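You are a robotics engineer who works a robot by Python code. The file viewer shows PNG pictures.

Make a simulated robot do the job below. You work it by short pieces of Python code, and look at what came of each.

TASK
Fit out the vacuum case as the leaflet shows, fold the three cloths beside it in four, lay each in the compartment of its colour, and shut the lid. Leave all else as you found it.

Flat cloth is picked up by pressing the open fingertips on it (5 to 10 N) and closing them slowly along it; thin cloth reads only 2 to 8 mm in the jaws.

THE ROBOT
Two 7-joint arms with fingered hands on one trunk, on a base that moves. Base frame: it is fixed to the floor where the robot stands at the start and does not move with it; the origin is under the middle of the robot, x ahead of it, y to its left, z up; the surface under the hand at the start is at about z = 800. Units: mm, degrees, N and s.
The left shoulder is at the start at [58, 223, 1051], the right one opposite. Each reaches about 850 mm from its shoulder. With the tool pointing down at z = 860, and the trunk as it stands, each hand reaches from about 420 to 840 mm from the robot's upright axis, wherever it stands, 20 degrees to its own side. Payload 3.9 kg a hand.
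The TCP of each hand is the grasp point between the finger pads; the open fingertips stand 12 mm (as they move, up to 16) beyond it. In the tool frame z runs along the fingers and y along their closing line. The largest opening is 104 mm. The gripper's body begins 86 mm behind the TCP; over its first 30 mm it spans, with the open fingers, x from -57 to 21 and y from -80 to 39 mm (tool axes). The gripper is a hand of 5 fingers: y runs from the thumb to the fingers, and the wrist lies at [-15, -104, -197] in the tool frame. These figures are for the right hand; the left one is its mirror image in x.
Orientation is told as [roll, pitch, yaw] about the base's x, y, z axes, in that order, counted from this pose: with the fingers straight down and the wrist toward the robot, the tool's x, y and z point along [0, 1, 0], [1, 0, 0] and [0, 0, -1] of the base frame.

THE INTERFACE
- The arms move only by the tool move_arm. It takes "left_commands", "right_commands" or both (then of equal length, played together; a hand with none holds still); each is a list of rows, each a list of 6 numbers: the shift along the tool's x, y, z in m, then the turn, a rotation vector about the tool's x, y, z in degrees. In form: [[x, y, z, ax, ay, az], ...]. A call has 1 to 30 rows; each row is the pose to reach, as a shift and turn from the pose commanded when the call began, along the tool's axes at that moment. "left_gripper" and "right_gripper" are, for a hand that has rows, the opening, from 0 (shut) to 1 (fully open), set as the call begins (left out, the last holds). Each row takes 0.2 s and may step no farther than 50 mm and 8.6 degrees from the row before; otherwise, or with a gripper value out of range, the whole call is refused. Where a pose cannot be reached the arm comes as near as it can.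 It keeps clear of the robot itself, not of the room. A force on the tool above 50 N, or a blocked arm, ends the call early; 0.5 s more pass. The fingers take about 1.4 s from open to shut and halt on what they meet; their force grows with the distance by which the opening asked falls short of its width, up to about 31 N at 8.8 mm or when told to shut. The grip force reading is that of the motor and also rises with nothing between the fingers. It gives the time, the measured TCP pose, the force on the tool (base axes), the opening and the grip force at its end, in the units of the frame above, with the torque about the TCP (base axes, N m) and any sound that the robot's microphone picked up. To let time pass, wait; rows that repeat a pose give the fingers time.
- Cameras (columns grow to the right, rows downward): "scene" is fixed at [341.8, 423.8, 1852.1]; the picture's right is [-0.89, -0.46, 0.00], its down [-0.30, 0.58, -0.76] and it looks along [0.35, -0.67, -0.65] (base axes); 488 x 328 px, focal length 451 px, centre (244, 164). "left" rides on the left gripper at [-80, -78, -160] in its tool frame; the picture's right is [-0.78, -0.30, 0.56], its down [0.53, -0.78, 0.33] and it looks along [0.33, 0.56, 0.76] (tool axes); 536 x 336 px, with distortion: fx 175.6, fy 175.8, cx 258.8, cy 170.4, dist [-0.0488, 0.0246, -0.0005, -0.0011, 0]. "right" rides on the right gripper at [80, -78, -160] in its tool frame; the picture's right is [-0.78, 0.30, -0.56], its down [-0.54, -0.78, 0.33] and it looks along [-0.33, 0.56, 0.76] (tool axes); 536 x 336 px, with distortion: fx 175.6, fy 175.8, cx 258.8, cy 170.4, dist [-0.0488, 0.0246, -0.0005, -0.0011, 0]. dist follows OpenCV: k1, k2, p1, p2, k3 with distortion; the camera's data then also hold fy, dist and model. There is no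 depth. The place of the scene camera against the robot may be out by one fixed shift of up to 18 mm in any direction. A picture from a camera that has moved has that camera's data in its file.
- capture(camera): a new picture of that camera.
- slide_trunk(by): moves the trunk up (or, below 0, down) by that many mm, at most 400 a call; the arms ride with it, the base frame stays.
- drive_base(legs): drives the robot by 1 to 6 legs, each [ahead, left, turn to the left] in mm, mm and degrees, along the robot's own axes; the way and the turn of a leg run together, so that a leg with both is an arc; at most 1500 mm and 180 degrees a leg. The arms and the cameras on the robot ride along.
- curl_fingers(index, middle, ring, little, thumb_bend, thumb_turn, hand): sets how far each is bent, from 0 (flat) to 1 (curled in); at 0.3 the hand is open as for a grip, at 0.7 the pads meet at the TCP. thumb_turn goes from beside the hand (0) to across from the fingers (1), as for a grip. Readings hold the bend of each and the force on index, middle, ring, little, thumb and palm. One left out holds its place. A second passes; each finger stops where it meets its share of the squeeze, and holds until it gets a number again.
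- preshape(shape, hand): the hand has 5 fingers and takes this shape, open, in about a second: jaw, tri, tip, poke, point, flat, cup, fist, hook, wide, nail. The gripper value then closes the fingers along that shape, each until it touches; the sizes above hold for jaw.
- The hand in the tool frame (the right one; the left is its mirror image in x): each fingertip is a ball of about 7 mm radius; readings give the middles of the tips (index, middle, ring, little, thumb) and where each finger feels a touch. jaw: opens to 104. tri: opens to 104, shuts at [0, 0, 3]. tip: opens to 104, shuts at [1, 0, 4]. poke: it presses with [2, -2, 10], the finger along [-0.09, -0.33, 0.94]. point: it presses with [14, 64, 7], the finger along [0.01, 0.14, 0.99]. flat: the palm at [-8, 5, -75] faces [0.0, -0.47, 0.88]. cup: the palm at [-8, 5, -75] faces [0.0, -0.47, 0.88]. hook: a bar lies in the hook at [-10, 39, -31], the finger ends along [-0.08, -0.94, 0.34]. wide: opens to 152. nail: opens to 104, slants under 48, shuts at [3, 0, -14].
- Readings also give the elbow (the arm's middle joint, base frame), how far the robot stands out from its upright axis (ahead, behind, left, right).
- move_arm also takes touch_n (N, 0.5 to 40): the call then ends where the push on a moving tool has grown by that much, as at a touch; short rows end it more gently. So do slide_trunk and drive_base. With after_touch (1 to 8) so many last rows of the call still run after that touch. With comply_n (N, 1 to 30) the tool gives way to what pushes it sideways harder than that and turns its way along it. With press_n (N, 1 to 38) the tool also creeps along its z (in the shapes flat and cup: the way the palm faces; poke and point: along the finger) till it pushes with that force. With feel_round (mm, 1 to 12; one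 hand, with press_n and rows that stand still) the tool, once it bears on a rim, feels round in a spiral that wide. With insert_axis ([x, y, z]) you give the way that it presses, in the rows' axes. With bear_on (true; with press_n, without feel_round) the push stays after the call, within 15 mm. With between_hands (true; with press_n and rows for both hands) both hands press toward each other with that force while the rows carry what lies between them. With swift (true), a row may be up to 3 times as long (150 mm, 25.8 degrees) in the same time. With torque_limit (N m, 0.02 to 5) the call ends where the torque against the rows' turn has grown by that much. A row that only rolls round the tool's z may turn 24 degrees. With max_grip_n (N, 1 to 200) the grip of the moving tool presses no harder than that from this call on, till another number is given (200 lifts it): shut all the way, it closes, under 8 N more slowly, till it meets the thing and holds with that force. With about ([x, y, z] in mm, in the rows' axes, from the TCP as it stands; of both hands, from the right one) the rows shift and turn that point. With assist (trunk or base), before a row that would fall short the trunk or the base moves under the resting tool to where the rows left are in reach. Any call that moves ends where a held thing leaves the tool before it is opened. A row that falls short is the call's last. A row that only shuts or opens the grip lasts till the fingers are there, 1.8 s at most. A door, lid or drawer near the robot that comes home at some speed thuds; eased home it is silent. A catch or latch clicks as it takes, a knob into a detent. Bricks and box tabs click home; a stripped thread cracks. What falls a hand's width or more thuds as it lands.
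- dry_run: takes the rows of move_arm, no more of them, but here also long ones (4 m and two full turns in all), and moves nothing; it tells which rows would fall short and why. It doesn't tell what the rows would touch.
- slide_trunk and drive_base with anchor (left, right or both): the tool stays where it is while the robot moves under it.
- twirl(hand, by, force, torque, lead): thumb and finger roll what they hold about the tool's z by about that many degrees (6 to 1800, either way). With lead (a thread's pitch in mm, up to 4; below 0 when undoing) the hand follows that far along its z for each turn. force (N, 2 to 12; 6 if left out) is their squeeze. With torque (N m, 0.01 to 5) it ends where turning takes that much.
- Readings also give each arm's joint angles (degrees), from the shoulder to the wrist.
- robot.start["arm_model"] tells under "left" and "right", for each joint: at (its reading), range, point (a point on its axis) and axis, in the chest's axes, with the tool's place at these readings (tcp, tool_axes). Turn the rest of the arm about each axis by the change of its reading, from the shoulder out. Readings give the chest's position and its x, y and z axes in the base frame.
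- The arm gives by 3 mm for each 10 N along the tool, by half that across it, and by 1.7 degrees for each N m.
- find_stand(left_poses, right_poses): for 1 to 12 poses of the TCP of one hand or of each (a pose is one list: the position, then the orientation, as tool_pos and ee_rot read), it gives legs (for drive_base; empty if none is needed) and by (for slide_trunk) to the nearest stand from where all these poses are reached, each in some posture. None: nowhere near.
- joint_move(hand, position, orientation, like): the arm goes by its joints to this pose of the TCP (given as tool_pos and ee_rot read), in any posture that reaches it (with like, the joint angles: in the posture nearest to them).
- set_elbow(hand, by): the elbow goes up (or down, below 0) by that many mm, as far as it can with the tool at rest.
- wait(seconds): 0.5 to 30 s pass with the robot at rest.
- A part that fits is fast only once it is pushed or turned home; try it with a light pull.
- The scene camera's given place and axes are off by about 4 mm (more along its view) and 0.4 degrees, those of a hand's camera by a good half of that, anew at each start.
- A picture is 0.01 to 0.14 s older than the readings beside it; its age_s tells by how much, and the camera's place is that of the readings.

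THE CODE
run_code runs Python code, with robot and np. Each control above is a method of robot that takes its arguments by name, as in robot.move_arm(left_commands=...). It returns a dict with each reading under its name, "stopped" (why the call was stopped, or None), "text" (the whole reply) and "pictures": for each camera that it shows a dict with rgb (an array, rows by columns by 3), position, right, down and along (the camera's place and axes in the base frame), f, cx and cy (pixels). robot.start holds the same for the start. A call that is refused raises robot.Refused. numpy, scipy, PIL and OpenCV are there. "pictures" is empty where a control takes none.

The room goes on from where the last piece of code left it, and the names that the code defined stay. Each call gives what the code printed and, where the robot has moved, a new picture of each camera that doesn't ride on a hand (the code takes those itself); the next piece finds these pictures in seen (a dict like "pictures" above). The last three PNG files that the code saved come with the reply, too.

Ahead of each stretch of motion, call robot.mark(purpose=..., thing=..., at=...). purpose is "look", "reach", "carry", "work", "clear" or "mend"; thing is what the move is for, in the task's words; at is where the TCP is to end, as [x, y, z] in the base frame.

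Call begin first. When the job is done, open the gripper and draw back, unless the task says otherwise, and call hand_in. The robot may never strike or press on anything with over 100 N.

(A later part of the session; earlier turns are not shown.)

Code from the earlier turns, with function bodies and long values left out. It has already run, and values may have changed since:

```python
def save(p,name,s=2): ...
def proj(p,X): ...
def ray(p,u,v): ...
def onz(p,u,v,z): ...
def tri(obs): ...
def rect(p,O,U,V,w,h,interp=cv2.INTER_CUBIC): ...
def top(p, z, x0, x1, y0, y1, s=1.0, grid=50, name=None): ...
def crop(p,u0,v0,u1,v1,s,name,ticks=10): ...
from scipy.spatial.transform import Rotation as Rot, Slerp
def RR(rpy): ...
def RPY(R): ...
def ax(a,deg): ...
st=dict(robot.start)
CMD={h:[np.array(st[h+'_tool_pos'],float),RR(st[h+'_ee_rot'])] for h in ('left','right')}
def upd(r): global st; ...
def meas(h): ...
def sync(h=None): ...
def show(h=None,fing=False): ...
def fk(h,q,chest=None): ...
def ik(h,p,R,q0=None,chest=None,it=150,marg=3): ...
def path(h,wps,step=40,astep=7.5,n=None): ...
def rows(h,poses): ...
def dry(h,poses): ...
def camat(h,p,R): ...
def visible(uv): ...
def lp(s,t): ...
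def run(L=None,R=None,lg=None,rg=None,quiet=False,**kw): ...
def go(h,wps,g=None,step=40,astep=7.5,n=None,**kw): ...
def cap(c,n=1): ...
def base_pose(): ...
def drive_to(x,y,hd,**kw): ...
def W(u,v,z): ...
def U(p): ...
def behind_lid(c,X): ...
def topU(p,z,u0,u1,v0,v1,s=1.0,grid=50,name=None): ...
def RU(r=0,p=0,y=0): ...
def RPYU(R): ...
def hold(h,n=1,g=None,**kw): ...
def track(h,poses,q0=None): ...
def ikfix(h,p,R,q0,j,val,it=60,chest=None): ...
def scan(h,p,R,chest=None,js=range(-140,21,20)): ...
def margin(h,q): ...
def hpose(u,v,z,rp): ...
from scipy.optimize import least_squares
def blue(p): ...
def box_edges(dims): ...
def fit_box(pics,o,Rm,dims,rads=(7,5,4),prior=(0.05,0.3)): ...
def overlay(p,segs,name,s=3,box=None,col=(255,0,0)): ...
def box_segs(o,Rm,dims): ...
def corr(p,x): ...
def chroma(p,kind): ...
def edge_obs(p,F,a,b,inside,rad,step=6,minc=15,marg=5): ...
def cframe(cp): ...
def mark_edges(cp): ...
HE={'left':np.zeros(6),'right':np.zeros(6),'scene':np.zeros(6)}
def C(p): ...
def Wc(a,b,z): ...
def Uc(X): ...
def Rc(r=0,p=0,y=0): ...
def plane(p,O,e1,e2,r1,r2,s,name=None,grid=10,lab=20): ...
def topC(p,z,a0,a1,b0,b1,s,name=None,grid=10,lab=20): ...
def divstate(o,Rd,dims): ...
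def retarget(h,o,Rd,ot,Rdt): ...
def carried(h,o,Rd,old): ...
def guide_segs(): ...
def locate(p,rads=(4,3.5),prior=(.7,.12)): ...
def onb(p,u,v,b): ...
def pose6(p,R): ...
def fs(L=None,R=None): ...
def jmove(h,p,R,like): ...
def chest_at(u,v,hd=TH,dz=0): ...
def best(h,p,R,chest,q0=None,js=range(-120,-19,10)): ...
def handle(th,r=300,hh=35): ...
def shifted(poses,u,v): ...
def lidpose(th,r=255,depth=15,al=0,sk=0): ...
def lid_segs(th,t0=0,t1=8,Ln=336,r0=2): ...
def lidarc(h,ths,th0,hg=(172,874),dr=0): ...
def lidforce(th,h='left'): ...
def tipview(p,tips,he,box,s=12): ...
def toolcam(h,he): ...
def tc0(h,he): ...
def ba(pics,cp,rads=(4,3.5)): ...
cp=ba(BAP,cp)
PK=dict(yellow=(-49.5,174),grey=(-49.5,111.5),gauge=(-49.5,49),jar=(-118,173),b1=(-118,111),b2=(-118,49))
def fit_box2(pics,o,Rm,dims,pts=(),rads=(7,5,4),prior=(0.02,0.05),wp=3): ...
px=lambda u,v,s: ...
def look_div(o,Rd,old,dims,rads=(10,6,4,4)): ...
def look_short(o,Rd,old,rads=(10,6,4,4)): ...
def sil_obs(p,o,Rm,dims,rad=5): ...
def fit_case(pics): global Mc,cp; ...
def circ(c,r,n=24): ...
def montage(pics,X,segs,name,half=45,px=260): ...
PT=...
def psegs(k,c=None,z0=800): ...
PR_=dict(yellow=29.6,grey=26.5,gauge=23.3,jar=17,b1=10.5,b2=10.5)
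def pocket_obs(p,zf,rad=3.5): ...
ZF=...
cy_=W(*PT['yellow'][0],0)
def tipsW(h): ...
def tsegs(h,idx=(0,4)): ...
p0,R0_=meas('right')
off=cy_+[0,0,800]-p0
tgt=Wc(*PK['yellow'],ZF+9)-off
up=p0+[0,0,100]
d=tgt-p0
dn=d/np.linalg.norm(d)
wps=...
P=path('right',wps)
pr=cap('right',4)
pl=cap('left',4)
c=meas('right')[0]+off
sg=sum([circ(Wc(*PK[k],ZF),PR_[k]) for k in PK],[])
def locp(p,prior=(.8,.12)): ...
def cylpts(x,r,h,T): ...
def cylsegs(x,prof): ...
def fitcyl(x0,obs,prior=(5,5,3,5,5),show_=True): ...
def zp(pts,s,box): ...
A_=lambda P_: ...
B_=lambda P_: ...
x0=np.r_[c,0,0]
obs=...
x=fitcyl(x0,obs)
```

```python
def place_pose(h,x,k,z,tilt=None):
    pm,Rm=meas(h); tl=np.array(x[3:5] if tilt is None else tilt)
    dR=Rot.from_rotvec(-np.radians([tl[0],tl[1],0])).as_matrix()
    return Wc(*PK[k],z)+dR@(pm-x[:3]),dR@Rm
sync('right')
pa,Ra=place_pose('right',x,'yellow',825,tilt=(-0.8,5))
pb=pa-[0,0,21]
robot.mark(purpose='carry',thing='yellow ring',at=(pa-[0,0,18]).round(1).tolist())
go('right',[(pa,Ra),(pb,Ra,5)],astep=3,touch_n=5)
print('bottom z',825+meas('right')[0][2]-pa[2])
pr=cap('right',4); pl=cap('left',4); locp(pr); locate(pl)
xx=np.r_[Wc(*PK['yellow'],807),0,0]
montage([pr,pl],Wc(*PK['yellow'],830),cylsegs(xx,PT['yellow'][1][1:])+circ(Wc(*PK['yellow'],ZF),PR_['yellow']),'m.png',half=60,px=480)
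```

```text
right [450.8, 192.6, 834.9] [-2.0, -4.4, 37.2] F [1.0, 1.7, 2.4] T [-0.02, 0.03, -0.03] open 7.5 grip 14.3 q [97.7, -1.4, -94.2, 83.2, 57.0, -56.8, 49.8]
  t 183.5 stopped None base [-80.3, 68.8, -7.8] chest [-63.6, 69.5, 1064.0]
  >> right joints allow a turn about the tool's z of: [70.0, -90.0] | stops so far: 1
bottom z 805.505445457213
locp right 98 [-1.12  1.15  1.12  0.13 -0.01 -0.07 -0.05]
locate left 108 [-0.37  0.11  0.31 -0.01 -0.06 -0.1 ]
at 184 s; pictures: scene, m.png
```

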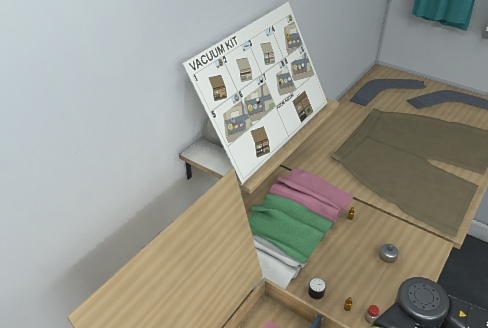

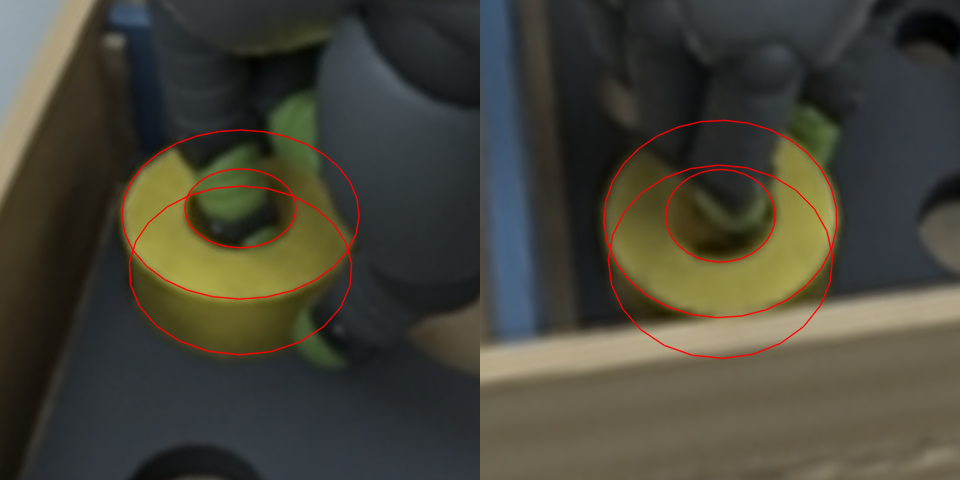

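```python
sync('right'); p0,R0_=meas('right')
robot.mark(purpose='clear',thing='yellow ring',at=(p0+[0,0,75]).round(1).tolist())
hold('right',1,g=0.2,quiet=True)
go('right',[(p0+[0,0,25],None,13),(p0+[0,0,75],RU(0,0,45),30)],quiet=True)
cg=W(*PT['grey'][0],0); Rg=RU(0,0,20)
robot.mark(purpose='reach',thing='grey part',at=(cg+[0,0,840]).round(1).tolist())
P=path('right',[(W(430,200,925),RU(0,0,43)),(cg+W(0,40,925),Rg,48),(cg+[0,0,900],Rg,30)])
print(dry('right',P)[:200]); run(R=P,rg=0.6)
upd(robot.preshape(shape='tri',hand='right'))
pr=cap('right',4); ps=cap('scene',4); pl=cap('left',4); locate(pl)
montage([pr,ps],cg+[0,0,830],psegs('grey'),'m.png',half=45,px=480); save(pl,'l.png',2); show('right',True)
```

```text
>> right joints allow a turn about the tool's z of: [70.0, -90.0] | stops so far: 1
  >> right joints allow a turn about the tool's z of: [60.0, -80.0] | stops so far: 1
every row is in reach
right fingertips at the last pose, as now bent (base frame): [[377.0, -489.0, 896.0], [357.0, -502.0, 948.0], [358.0, -518.0, 956.0], [358.0, -529.0, 962.0], [341.0, -496.0, 897.
right [359.7, -493.6, 899.2] [-0.3, -0.4, 11.6] F [-0.1, -0.5, 0.7] T [0.01, -0.01, -0.01] open 60.9 grip 0.0 q [97.6, 82.5, -80.7, 86.8, 99.6, -61.7, -17.4]
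  t 190.8 stopped None base [-80.3, 68.8, -7.8] chest [-63.5, 67.3, 1063.0]
  >> right joints allow a turn about the tool's z of: [190.0, -80.0] | stops so far: 1
locate left 121 [-0.57  0.5  -0.25 -0.01  0.   -0.04]
right [359.8, -493.5, 899.4] [-0.2, -0.4, 11.6] F [-0.5, -0.7, -1.0] T [-0.01, -0.04, 0.0] open 93.9 grip 0.1 q [97.6, 82.5, -80.7, 86.8, 99.6, -61.7, -17.4]
   tips [[7.8, 58.2, 3.2], [-8.3, 52.2, 4.7], [-24.9, -6.5, -56.1], [-36.2, -9.6, -62.2], [0.3, -58.8, 0.9]] ff [0.1, 0.1, 0.1, 0.0, 0.0, 0.0] bend [0.3, 0.35, 0.95, 0.96, 0.35, 0.98]
  t 191.7 stopped None base [-80.3, 68.8, -7.8] chest [-63.5, 67.3, 1063.0]
at 192 s; pictures: scene, m.png, l.png
```

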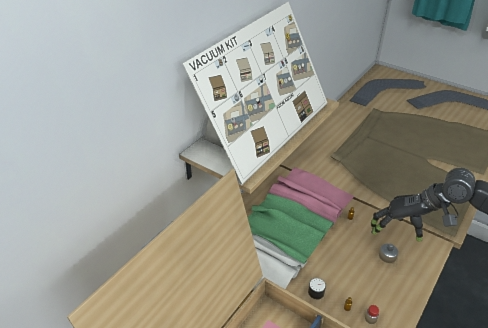

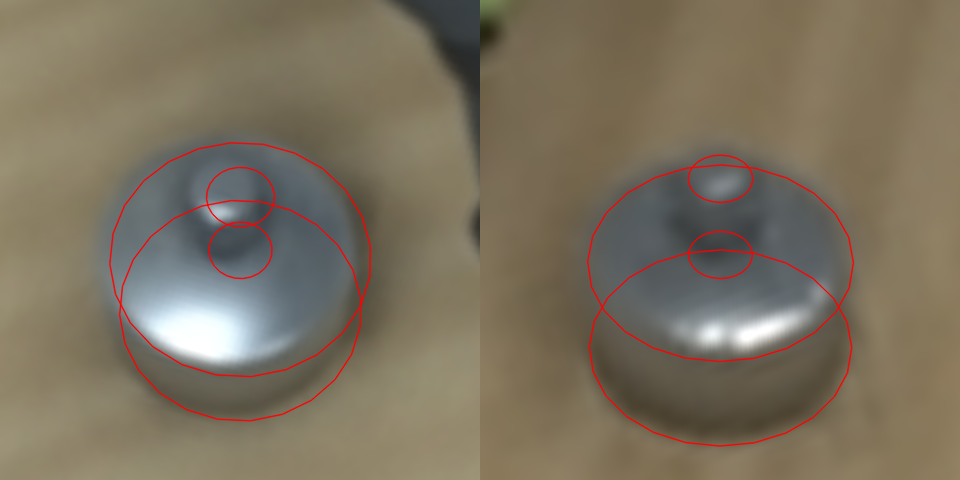

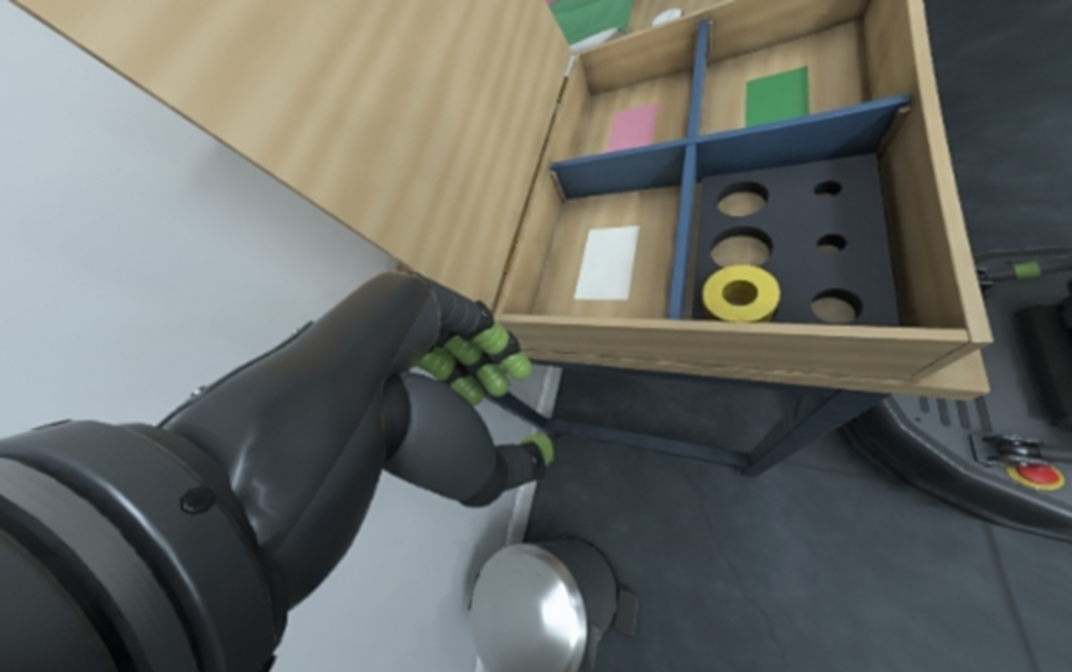

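```python
def vpt(p,X,u,v,z,half=45,px=480):
    c=C(p); al=X-c['position']; al/=np.linalg.norm(al); rt=np.cross(al,[0,0,1.]); rt/=np.linalg.norm(rt); dn=np.cross(al,rt); s=2*half/px
    Q=X+rt*(u*s-half)+dn*(v*s-half); d=Q-c['position']; return c['position']+d*(z-c['position'][2])/d[2]
k1=vpt(pr,cg+[0,0,830],227,192,847); k2=vpt(pr,cg+[0,0,830],231,256,824); print(U(k1),U(k2))
cg=(k1+k2)/2; cg[2]=0
sync('right')
go('right',[(cg+[0,0,862],Rg,20),(cg+[0,0,840],Rg,11)],g=0.33)
hold('right',1,g=0,max_grip_n=16); show('right',True); print(st['right_touch'])
pr=cap('right',4); ps=cap('scene',4)
montage([pr,ps],cg+[0,0,830],psegs('grey',cg),'m.png',half=45,px=480)
```

```text
[ 430.29526201 -434.32348555  847.        ] [ 428.92409264 -434.28953508  824.        ]
right [362.9, -489.9, 840.1] [0.1, 0.3, 11.6] F [-0.5, -0.1, -0.1] T [0.0, 0.01, -0.01] open 42.5 grip 6.2 q [90.7, 81.8, -83.1, 86.4, 100.3, -53.1, -19.1]
  t 193.3 stopped None base [-80.3, 68.8, -7.8] chest [-63.3, 67.3, 1063.0]
  >> right joints allow a turn about the tool's z of: [200.0, -90.0] | stops so far: 1
right [365.1, -489.5, 842.6] [0.0, -0.1, 11.6] F [1.9, -0.2, 5.5] T [-0.01, -0.09, 0.0] open 5.7 grip 0.1 q [90.9, 81.8, -83.0, 86.4, 100.2, -53.1, -19.0]
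  t 194.9 stopped None base [-80.3, 68.8, -7.8] chest [-64.9, 65.3, 1061.4]
  >> right joints allow a turn about the tool's z of: [200.0, -90.0] | stops so far: 1
right [365.1, -489.5, 842.6] [0.0, -0.1, 11.6] F [1.9, -0.2, 5.5] T [-0.01, -0.09, 0.0] open 5.7 grip 0.1 q [90.9, 81.8, -83.0, 86.4, 100.2, -53.1, -19.0]
   tips [[7.6, 5.4, 5.5], [-9.4, 10.5, 4.9], [-24.6, -6.7, -54.9], [-36.6, -8.2, -61.5], [0.2, -16.2, 3.6]] ff [0.1, 6.7, 0.1, 0.0, 1.8, 0.0] bend [0.7, 0.67, 0.95, 0.96, 0.64, 1.0]
  t 194.9 stopped None base [-80.3, 68.8, -7.8] chest [-64.9, 65.3, 1061.4]
[None, [-3.9, 8.5, 12.1], None, None, [-0.9, -10.6, 3.2]]
at 195 s; pictures: scene, m.png
```

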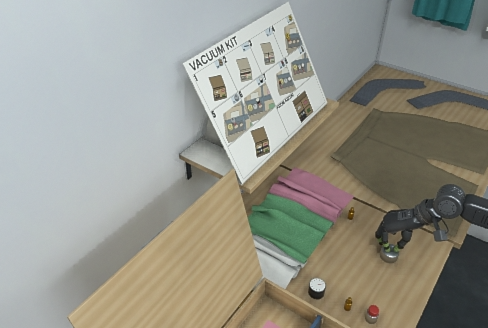

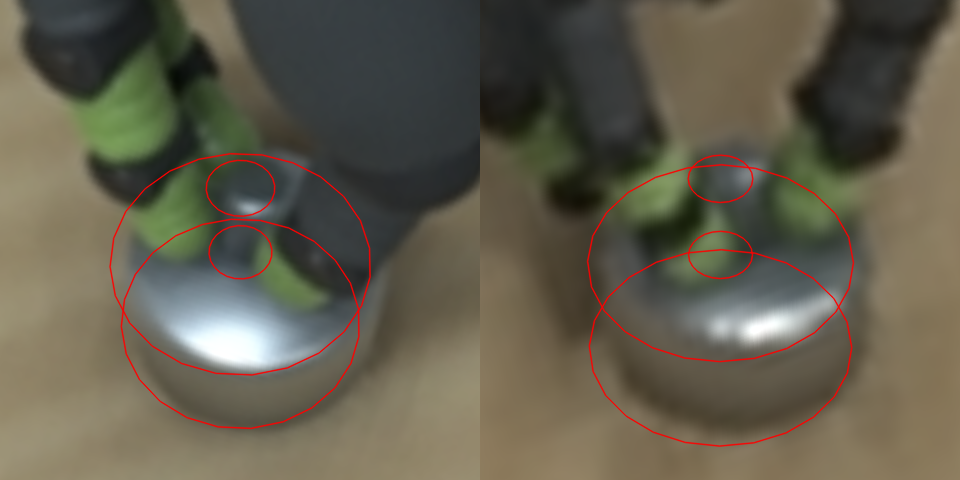

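```python
crop(pr,215,160,305,235,10,'a.png'); crop(ps,365,225,415,275,16,'b.png')
print([U(t).round(1) for t in tipsW('right')], U(cg))
print(st['text'])
```

```text
[array([ 433.7, -423.4,  837.1]), array([ 444.3, -437.7,  837.7]), array([ 433.1, -457.9,  897.5]), array([ 435.8, -469.7,  904.1]), array([ 415.9, -437.7,  839. ])] [ 429.60967733 -434.30651032    0.        ]
time_s: 194.9
left_tool_pos: [599.0, 343.6, 973.6]
left_ee_rot: [-10.3, 0.5, -62.9]
left_contact_force: [-0.6, 0.2, 0.0]
left_mean force: [-0.11, -0.05, -0.26]
left_wrist_torque: [0.02, 0.0, 0.01]
left_opening: 31.7
left_grip_force: 0.1
left_shape: jaw
left_bend: [0.58, 0.58, 0.58, 0.58, 0.57, 1.0]
left_finger forces: [0.1, 0.1, 0.0, 0.1, 0.0, 0.0]
left_fingertips: [[-6.3, 22.5, 3.5], [11.4, 21.8, 3.9], [26.8, 23.0, -0.1], [42.1, 24.6, -12.4], [-0.3, -24.6, 2.5]]
left_joint angles: [103.5, 33.8, -56.0, 23.8, 95.2, -98.9, -56.6]
left_elbow: [306.5, 407.7, 1089.1]
right_tool_pos: [365.1, -489.5, 842.6]
right_ee_rot: [0.0, -0.1, 11.6]
right_contact_force: [1.9, -0.2, 5.5]
right_mean force: [0.77, 0.23, 2.01]
right_wrist_torque: [-0.01, -0.09, 0.0]
right_opening: 5.7
right_grip_force: 0.1
right_shape: tri
right_bend: [0.7, 0.67, 0.95, 0.96, 0.64, 1.0]
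right_finger forces: [0.1, 6.7, 0.1, 0.0, 1.8, 0.0]
right_fingertips: [[7.6, 5.4, 5.5], [-9.4, 10.5, 4.9], [-24.6, -6.7, -54.9], [-36.6, -8.2, -61.5], [0.2, -16.2, 3.6]]
right_touch: [-, [-3.9, 8.5, 12.1], -, -, [-0.9, -10.6, 3.2]]
right_joint angles: [90.9, 81.8, -83.0, 86.4, 100.2, -53.1, -19.0]
right_elbow: [-38.7, -485.4, 1047.7]
right joints allow a turn about the tool's z of: [200.0, -90.0]
trunk travel left (down, up): [-181.0, 211.0]
robot x, y, heading: [-80.3, 68.8, -7.8]
stands out: [711.0, 422.0, 534.0, 602.0]
chest position: [-64.9, 65.3, 1061.4]
chest axes: [[0.9774, -0.1375, -0.1608], [0.1393, 0.9902, 0.0002], [0.1592, -0.0226, 0.987]]
stops so far: 1
at 195 s; pictures: a.png, b.png
```

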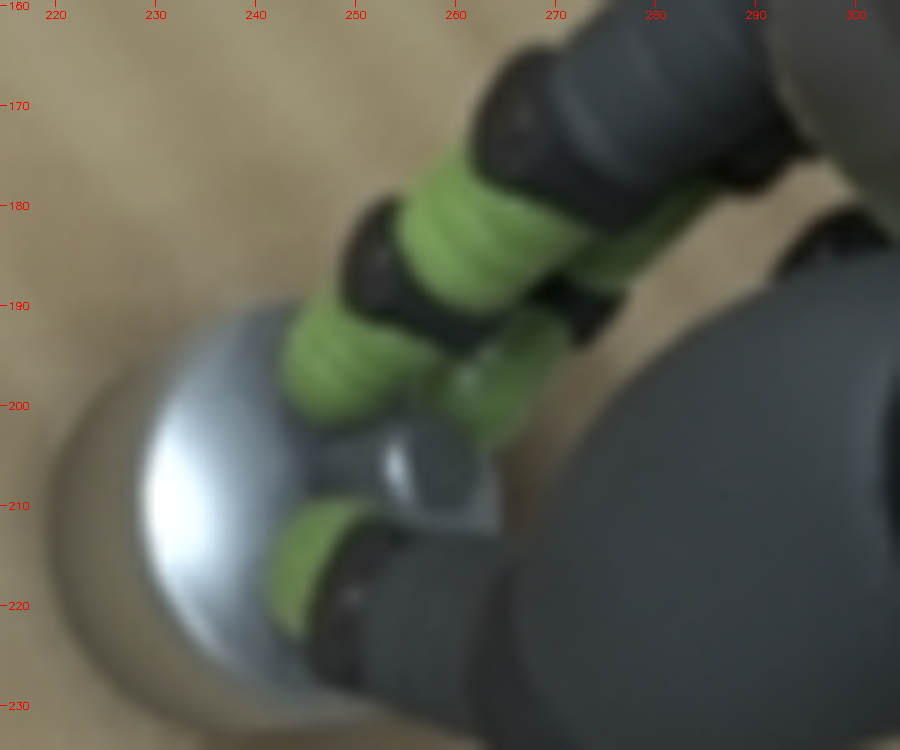

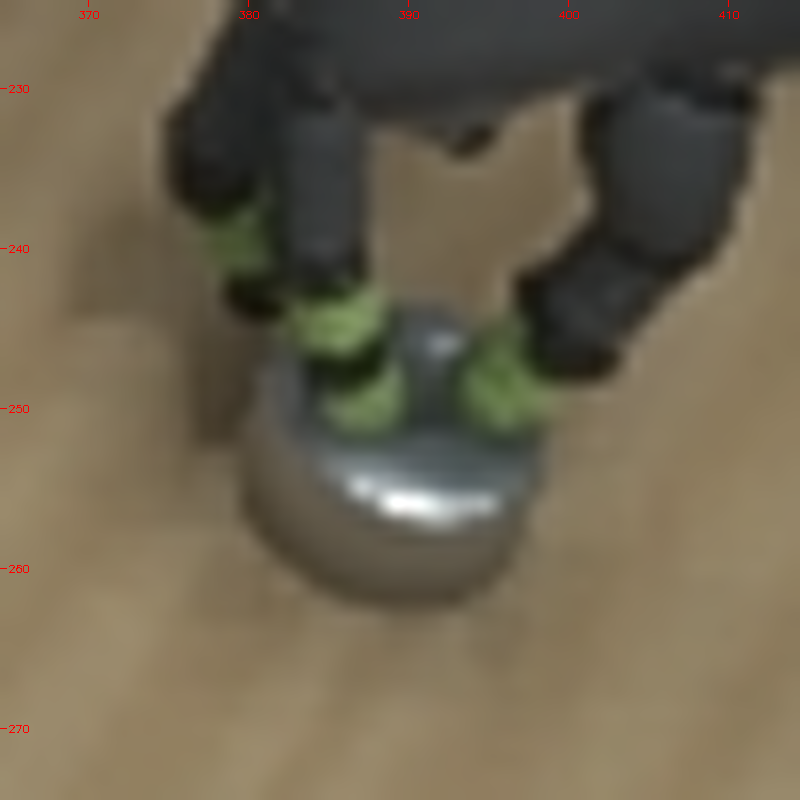

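```python
print(tri([(C(pr),257.5,206.5),(C(ps),391.8,245.5)]))
kk=onz(C(pr),257.5,206.5,847); print(U(kk),U(meas('right')[0]))
cg=np.r_[kk[:2],0]
robot.mark(purpose='mend',thing='grey part',at=(cg+[0,0,846.5]).round(1).tolist())
sync('right')
go('right',[(cg+[0,0,846.5],Rg)],g=0.2,n=1,quiet=True)
hold('right',1,g=0,max_grip_n=16); show('right',True); print(st['right_touch'],st['right_mean force'])
pr=cap('right',4); ps=cap('scene',4)
montage([pr,ps],cg+[0,0,830],psegs('grey',cg),'m.png',half=45,px=480)
```

```text
(array([ 359.7, -492.5,  848.8]), array([0.5, 0.5]))
[ 427.85663358 -437.08154133  847.        ] [ 431.18416495 -432.42164133  842.6       ]
  >> right joints allow a turn about the tool's z of: [200.0, -90.0] | stops so far: 1
right [358.4, -493.9, 844.7] [0.1, 0.0, 12.1] F [0.0, 0.9, 0.1] T [0.06, -0.03, 0.02] open 1.4 grip 11.4 q [90.8, 82.5, -82.7, 86.1, 101.4, -53.7, -20.7]
  t 197.4 stopped None base [-80.3, 68.8, -7.8] chest [-64.4, 66.3, 1061.3]
  >> right joints allow a turn about the tool's z of: [200.0, -90.0] | stops so far: 1
right [358.4, -493.9, 844.7] [0.1, 0.0, 12.1] F [0.0, 0.9, 0.1] T [0.06, -0.03, 0.02] open 1.4 grip 11.4 q [90.8, 82.5, -82.7, 86.1, 101.4, -53.7, -20.7]
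   tips [[8.7, 12.2, 4.3], [-9.6, 1.9, 1.3], [-25.7, -6.8, -61.1], [-36.1, -6.5, -68.3], [-1.5, -6.0, 1.8]] ff [10.8, 0.0, 0.1, 0.0, 10.6, 0.0] bend [0.66, 0.72, 0.99, 1.0, 0.71, 1.0]
  t 197.4 stopped None base [-80.3, 68.8, -7.8] chest [-64.4, 66.3, 1061.3]
[[5.8, 9.4, 3.8], None, None, None, [-1.6, -0.7, 2.1]] [0.09, -0.01, 0.34]
at 197 s; pictures: scene, m.png
```

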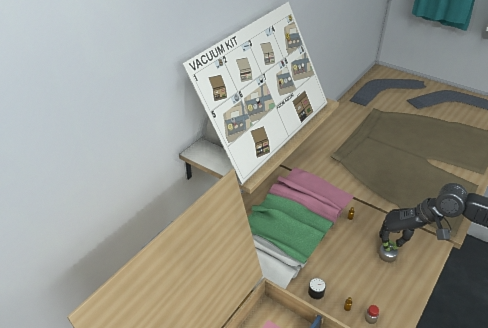

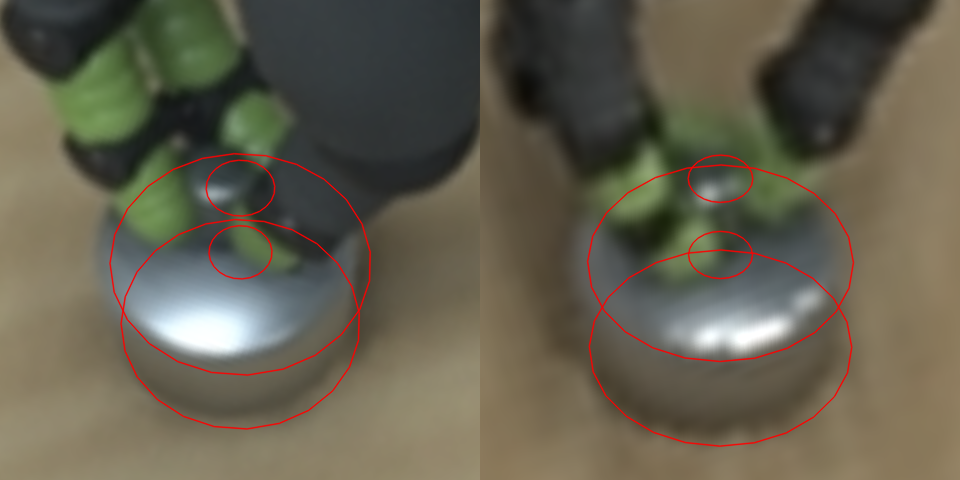

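```python
sync('right'); p0,R0_=meas('right')
kk=p0+R0_@np.array([2.2,4.3,0]); offT=R0_.T@(np.r_[kk[:2],800]-p0); print(offT)
robot.mark(purpose='carry',thing='grey part',at=Wc(*PK['grey'],852).round(1).tolist())
go('right',[(p0+[0,0,8],None,8),(p0+[0,0,24],None,16)]); show('right',True); print(st['right_touch'])
pr=cap('right',4); ps=cap('scene',4)
pm,Rm=meas('right'); c=pm+Rm@offT
montage([pr,ps],c+[0,0,30],psegs('grey',c,c[2]),'m.png',half=45,px=480)
```

```text
[ 2.12197712  4.3        44.70377163]
right [360.4, -494.7, 868.4] [0.1, 0.1, 12.1] F [-0.4, -0.4, -0.6] T [-0.03, 0.01, 0.0] open 0.0 grip 16.1 q [97.1, 82.3, -85.9, 85.7, 101.5, -56.9, -20.1]
  t 198.3 stopped None base [-80.3, 68.8, -7.8] chest [-64.4, 68.0, 1063.3]
  >> right joints allow a turn about the tool's z of: [190.0, -90.0] | stops so far: 1
right [360.4, -494.7, 868.4] [0.1, 0.1, 12.1] F [-0.4, -0.4, -0.6] T [-0.03, 0.01, 0.0] open 0.0 grip 16.1 q [97.1, 82.3, -85.9, 85.7, 101.5, -56.9, -20.1]
   tips [[9.4, 11.7, 4.6], [-9.3, 0.7, 0.3], [-24.5, -3.4, -66.8], [-37.4, -4.7, -71.2], [-1.5, -6.0, 1.8]] ff [10.3, 0.0, 0.1, 0.1, 12.6, 0.1] bend [0.65, 0.72, 1.0, 1.0, 0.7, 1.0]
  t 198.3 stopped None base [-80.3, 68.8, -7.8] chest [-64.4, 68.0, 1063.3]
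[[6.3, 8.8, 3.8], None, None, None, [-1.0, -1.3, 3.5]]
at 198 s; pictures: scene, m.png
```

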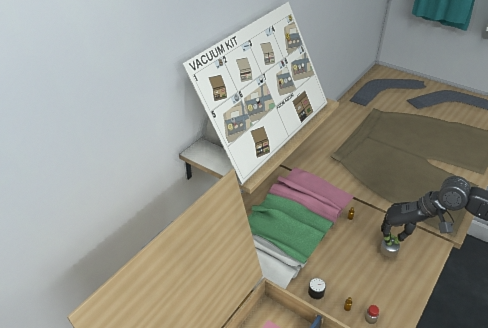

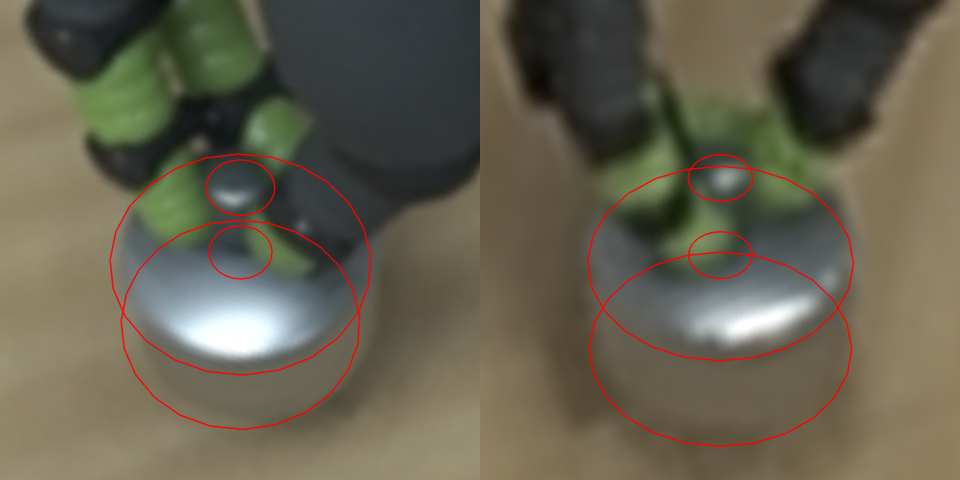

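```python
def carry(k,offT,Rp,zb=ZF+7,zclear=893,step=48):
    """offT: part's bottom centre in the tool frame"""
    p0,Ra=CMD['right']; tgt=Wc(*PK[k],zb)-Rp@offT; zt=zclear+(tgt[2]-zb)
    d=tgt-p0; d[2]=0; dn=d/np.linalg.norm(d)
    rv=Rot.from_matrix(Rp@Ra.T).as_rotvec(); Ri=lambda f: Rot.from_rotvec(rv*f).as_matrix()@Ra
    wps=[(np.r_[p0[:2],zt-22]+dn*8,Ri(.04),30),(np.r_[p0[:2],zt]+dn*50,Ri(.14),step),(np.r_[tgt[:2],zt]-dn*35,Ri(.96),step),(np.r_[tgt[:2],zt-20],Rp,30),(tgt,Rp,20)]
    P=path('right',wps); t=dry('right',P); print(len(P),t[:60])
    assert t.startswith('every row'),t
    run(R=P); show('right',True); print(st['right_touch'])
def hoverpics(k,offT,half=50):
    global pr,pl
    pr=cap('right',4); pl=cap('left',4); locp(pr); locate(pl)
    pm,Rm=meas('right'); c=pm+Rm@offT; X=Wc(*PK[k],838)
    montage([pr,pl],X,psegs(k,c,c[2])+circ(Wc(*PK[k],ZF),PR_[k]),'m.png',half=half,px=480)
    montage([pr,pl],X,[],'m0.png',half=half,px=480)
    print('bottom',Uc(c).round(1),np.round(PK[k],1)); return c
carry('grey',offT,RU(0,0,45))
c=hoverpics('grey',offT)
```

```text
20 every row is in reach
right fingertips at the last pose, as 
right [458.4, 141.5, 870.7] [0.0, 0.3, 36.9] F [-0.1, -0.1, -0.2] T [-0.01, 0.01, -0.01] open 0.0 grip 16.0 q [100.9, 5.4, -90.0, 84.6, 68.9, -60.7, 40.4]
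  t 203.4 stopped None base [-80.3, 68.8, -7.8] chest [-63.2, 68.1, 1064.1]
  >> right joints allow a turn about the tool's z of: [90.0, -90.0] | stops so far: 1
right [458.4, 141.5, 870.7] [0.0, 0.3, 36.9] F [-0.1, -0.1, -0.2] T [-0.01, 0.01, -0.01] open 0.0 grip 16.0 q [100.9, 5.4, -90.0, 84.6, 68.9, -60.7, 40.4]
   tips [[9.0, 5.5, 3.5], [-9.7, 0.0, 0.7], [-24.5, -3.4, -66.8], [-37.4, -4.7, -71.2], [2.2, 0.4, 0.5]] ff [0.0, 0.0, 0.0, 0.0, 0.0, 0.1] bend [0.7, 0.72, 1.0, 1.0, 0.72, 1.0]
  t 203.4 stopped None base [-80.3, 68.8, -7.8] chest [-63.2, 68.1, 1064.1]
[[6.3, 8.8, 3.8], None, None, None, [-1.0, -1.3, 3.5]]
locp right 102 [-2.13  1.25  1.14 -0.07 -0.05 -0.26 -0.23]
locate left 85 [-0.29  0.07  0.73 -0.08 -0.12 -0.08]
bottom [-48.1 110.9 826. ] [-50.  110.4]
at 203 s; pictures: scene, m.png, m0.png
```

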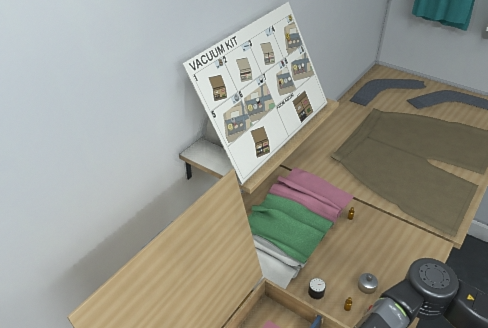

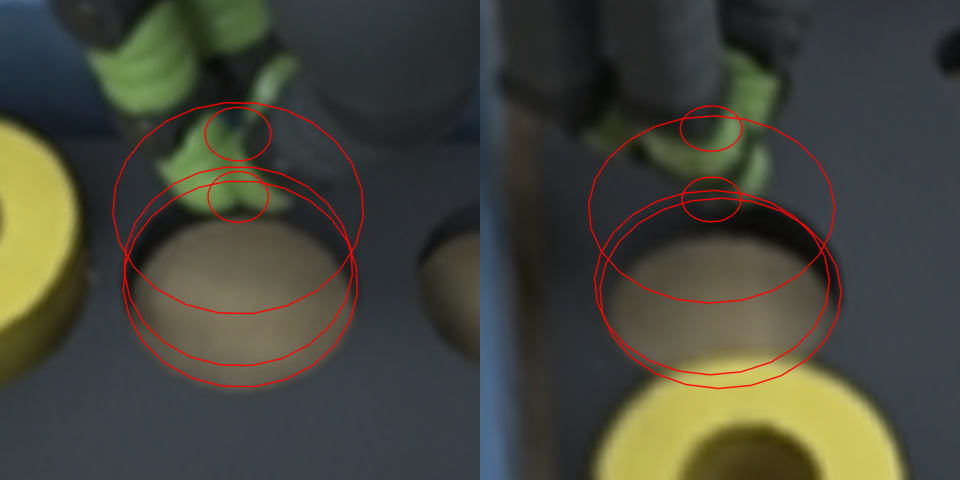

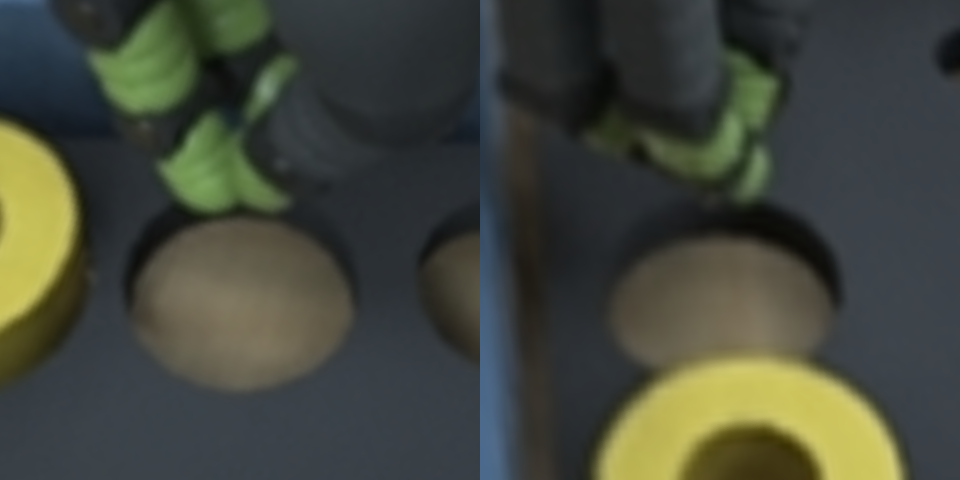

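```python
print([l for l in st['text'].split('\n') if 'sound' in l or 'thud' in l or 'micro' in l])
ps=cap('scene',6)
crop(ps,300,240,420,328,8,'a.png')
g_=onz(C(ps),368.5,283,824); print(U(g_))
save(pr,'r.png',2); save(pl,'l.png',2)
```

```text
[]
[ 431.38618014 -299.1763763   824.        ]
at 203 s; pictures: a.png, r.png, l.png
```

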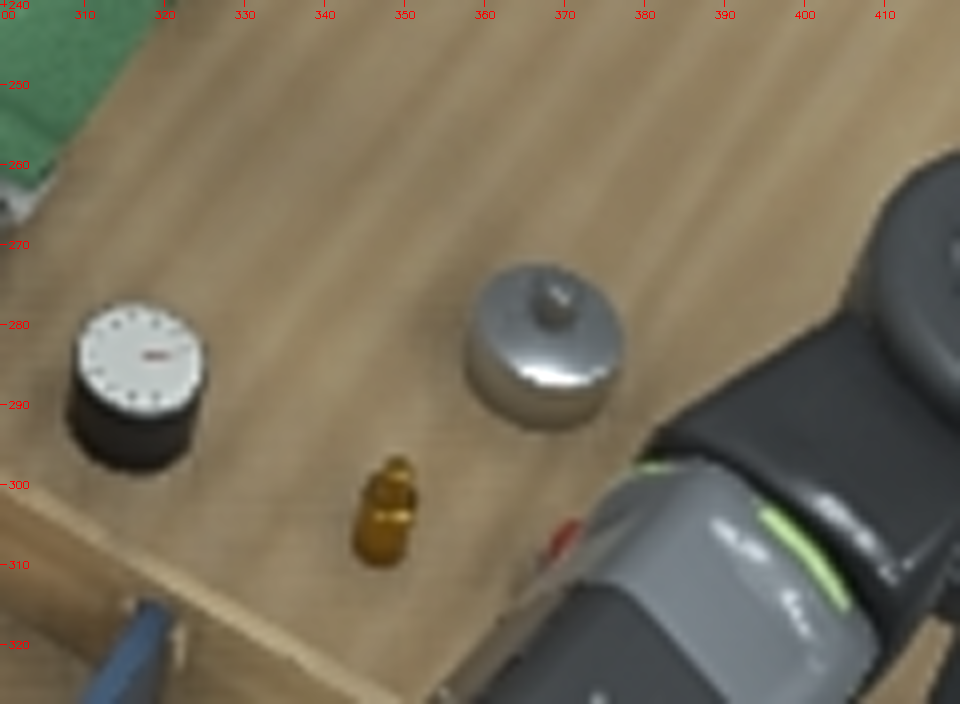

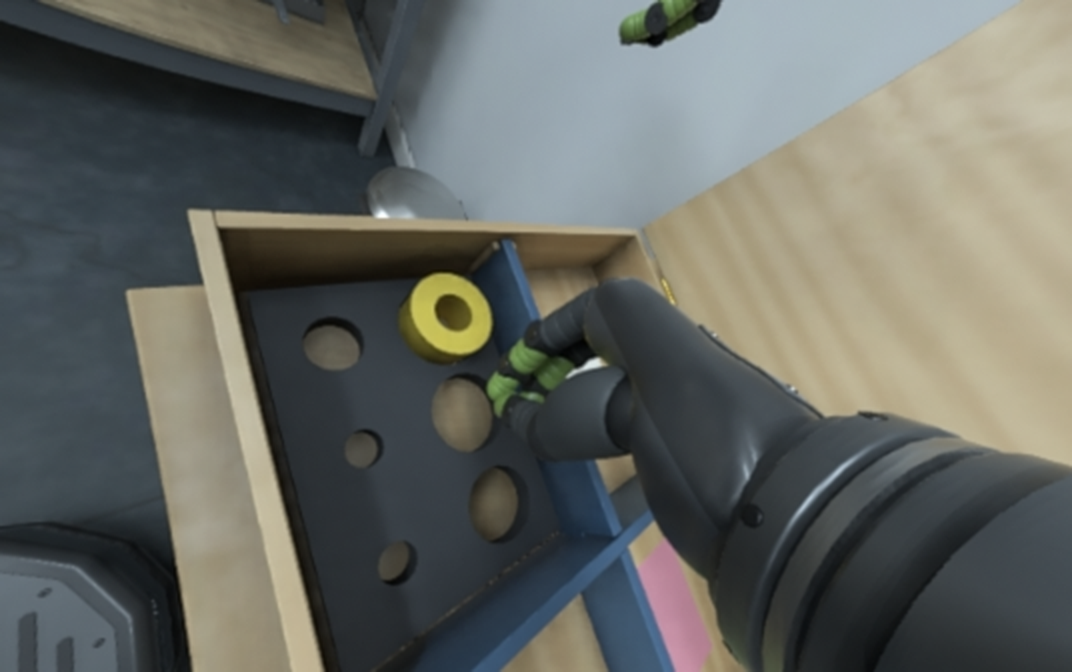

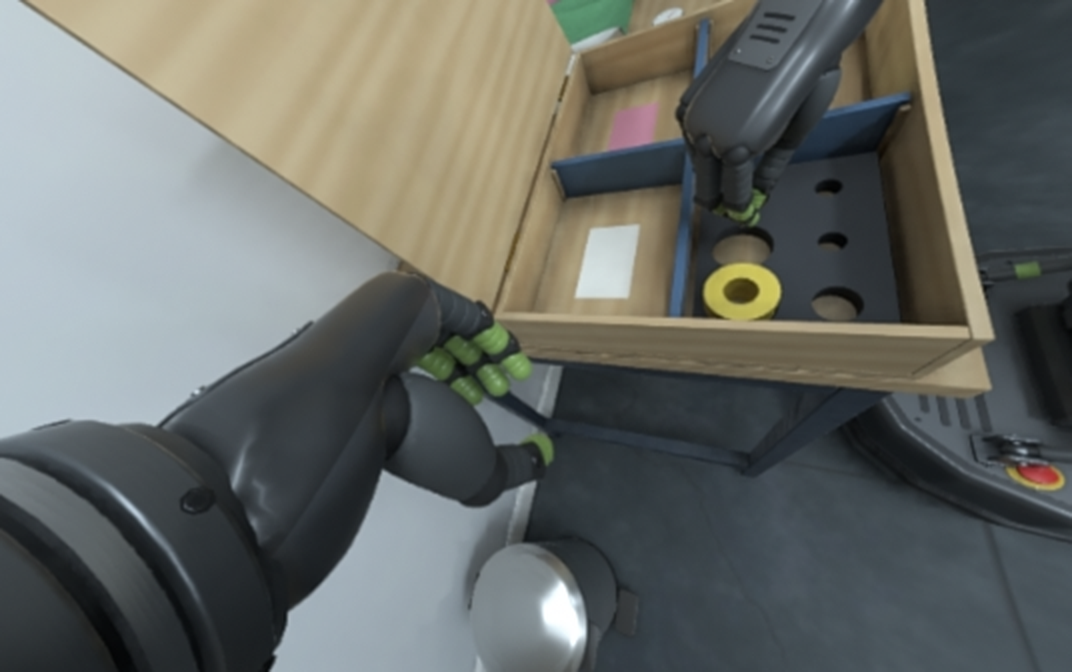

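```python
cg=onz(C(ps),368.8,276.5,847.5); print(U(cg)); cg[2]=0
robot.mark(purpose='mend',thing='grey part',at=(cg+[0,0,845]).round(1).tolist())
sync('right'); p0,_=meas('right'); Rg=RU(0,0,35)
P=path('right',[(p0+W(0,-10,35),None,35),(W(432,150,922),RU(0,0,44)),(cg+W(0,40,915),Rg,48),(cg+[0,0,885],Rg,30)])
run(R=P,rg=0.6)
upd(robot.preshape(shape='tip',hand='right'))
pr=cap('right',6); ps=cap('scene',4); locate(pr)
montage([pr,ps],cg+[0,0,830],psegs('grey',cg),'m.png',half=45,px=480); show('right',True); save(pr,'r.png',2)
```

```text
[ 435.84129579 -300.65581053  847.5       ]
right [385.4, -359.6, 885.2] [-0.1, -0.1, 26.4] F [0.2, 0.4, 0.0] T [-0.03, 0.0, 0.0] open 61.1 grip 0.0 q [97.1, 74.9, -82.8, 98.7, 97.8, -58.8, -12.5]
  t 207.5 stopped None base [-80.3, 68.8, -7.8] chest [-62.9, 67.4, 1063.2]
  >> right joints allow a turn about the tool's z of: [190.0, -150.0] | stops so far: 1
locate right 83 [ 1.23  7.31  0.15  0.3  -0.22  0.42]
right [385.2, -359.9, 885.2] [-0.1, -0.1, 26.4] F [-0.8, -0.2, -0.4] T [0.0, 0.0, -0.03] open 90.7 grip 0.1 q [97.1, 75.0, -82.8, 98.7, 97.8, -58.8, -12.6]
   tips [[1.0, 58.2, 1.9], [-9.1, -4.1, -41.3], [-24.1, -7.4, -56.4], [-37.3, -7.9, -61.5], [-0.7, -58.9, 1.6]] ff [0.0, 0.0, 0.1, 0.1, 0.1, 0.1] bend [0.32, 0.9, 0.95, 0.96, 0.34, 0.98]
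  t 208.4 stopped None base [-80.3, 68.8, -7.8] chest [-63.0, 67.3, 1063.2]
at 210 s; pictures: scene, m.png, r.png
```

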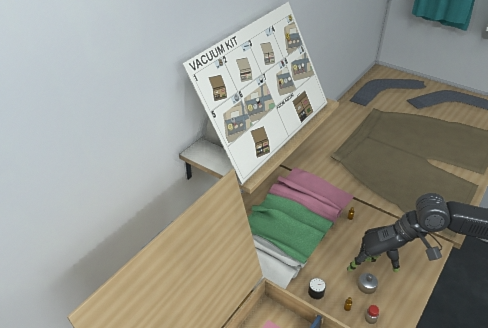

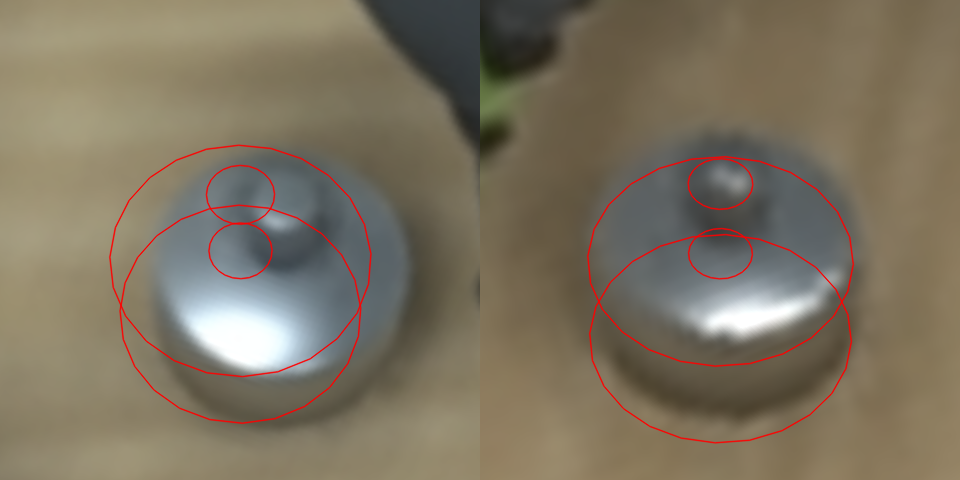

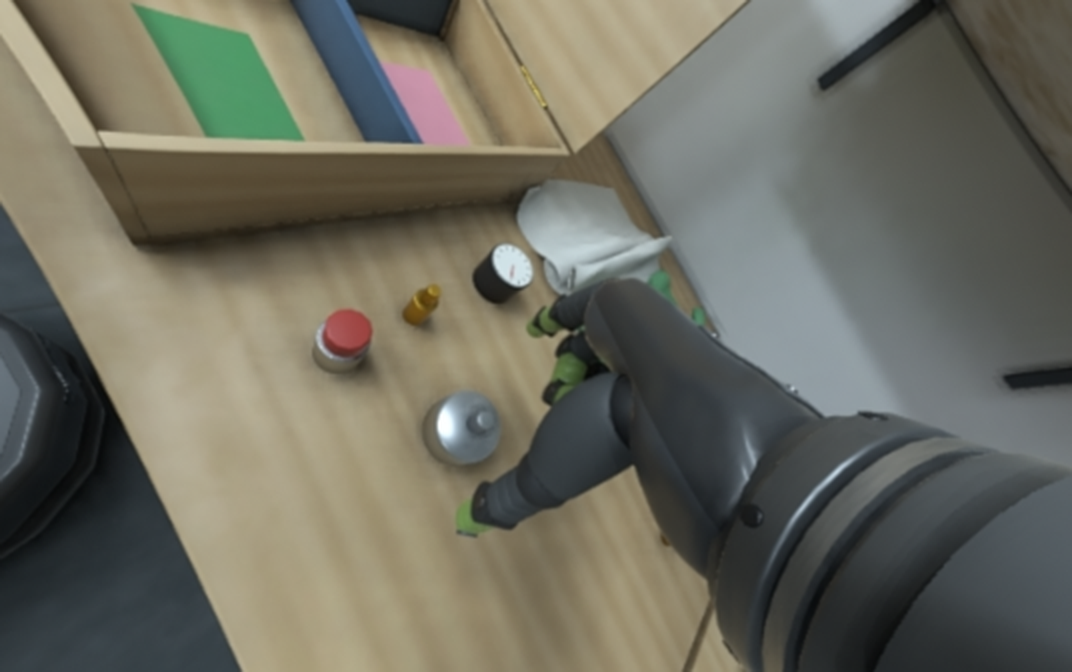

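```python
pr=cap('right',6); ps=cap('scene',6)
montage([pr,ps],cg+[0,0,830],psegs('grey',cg),'m.png',half=45,px=480)
crop(pr,200,185,265,245,14,'a.png'); crop(ps,350,265,390,300,20,'b.png')
```

```text
at 213 s; pictures: m.png, a.png, b.png
```

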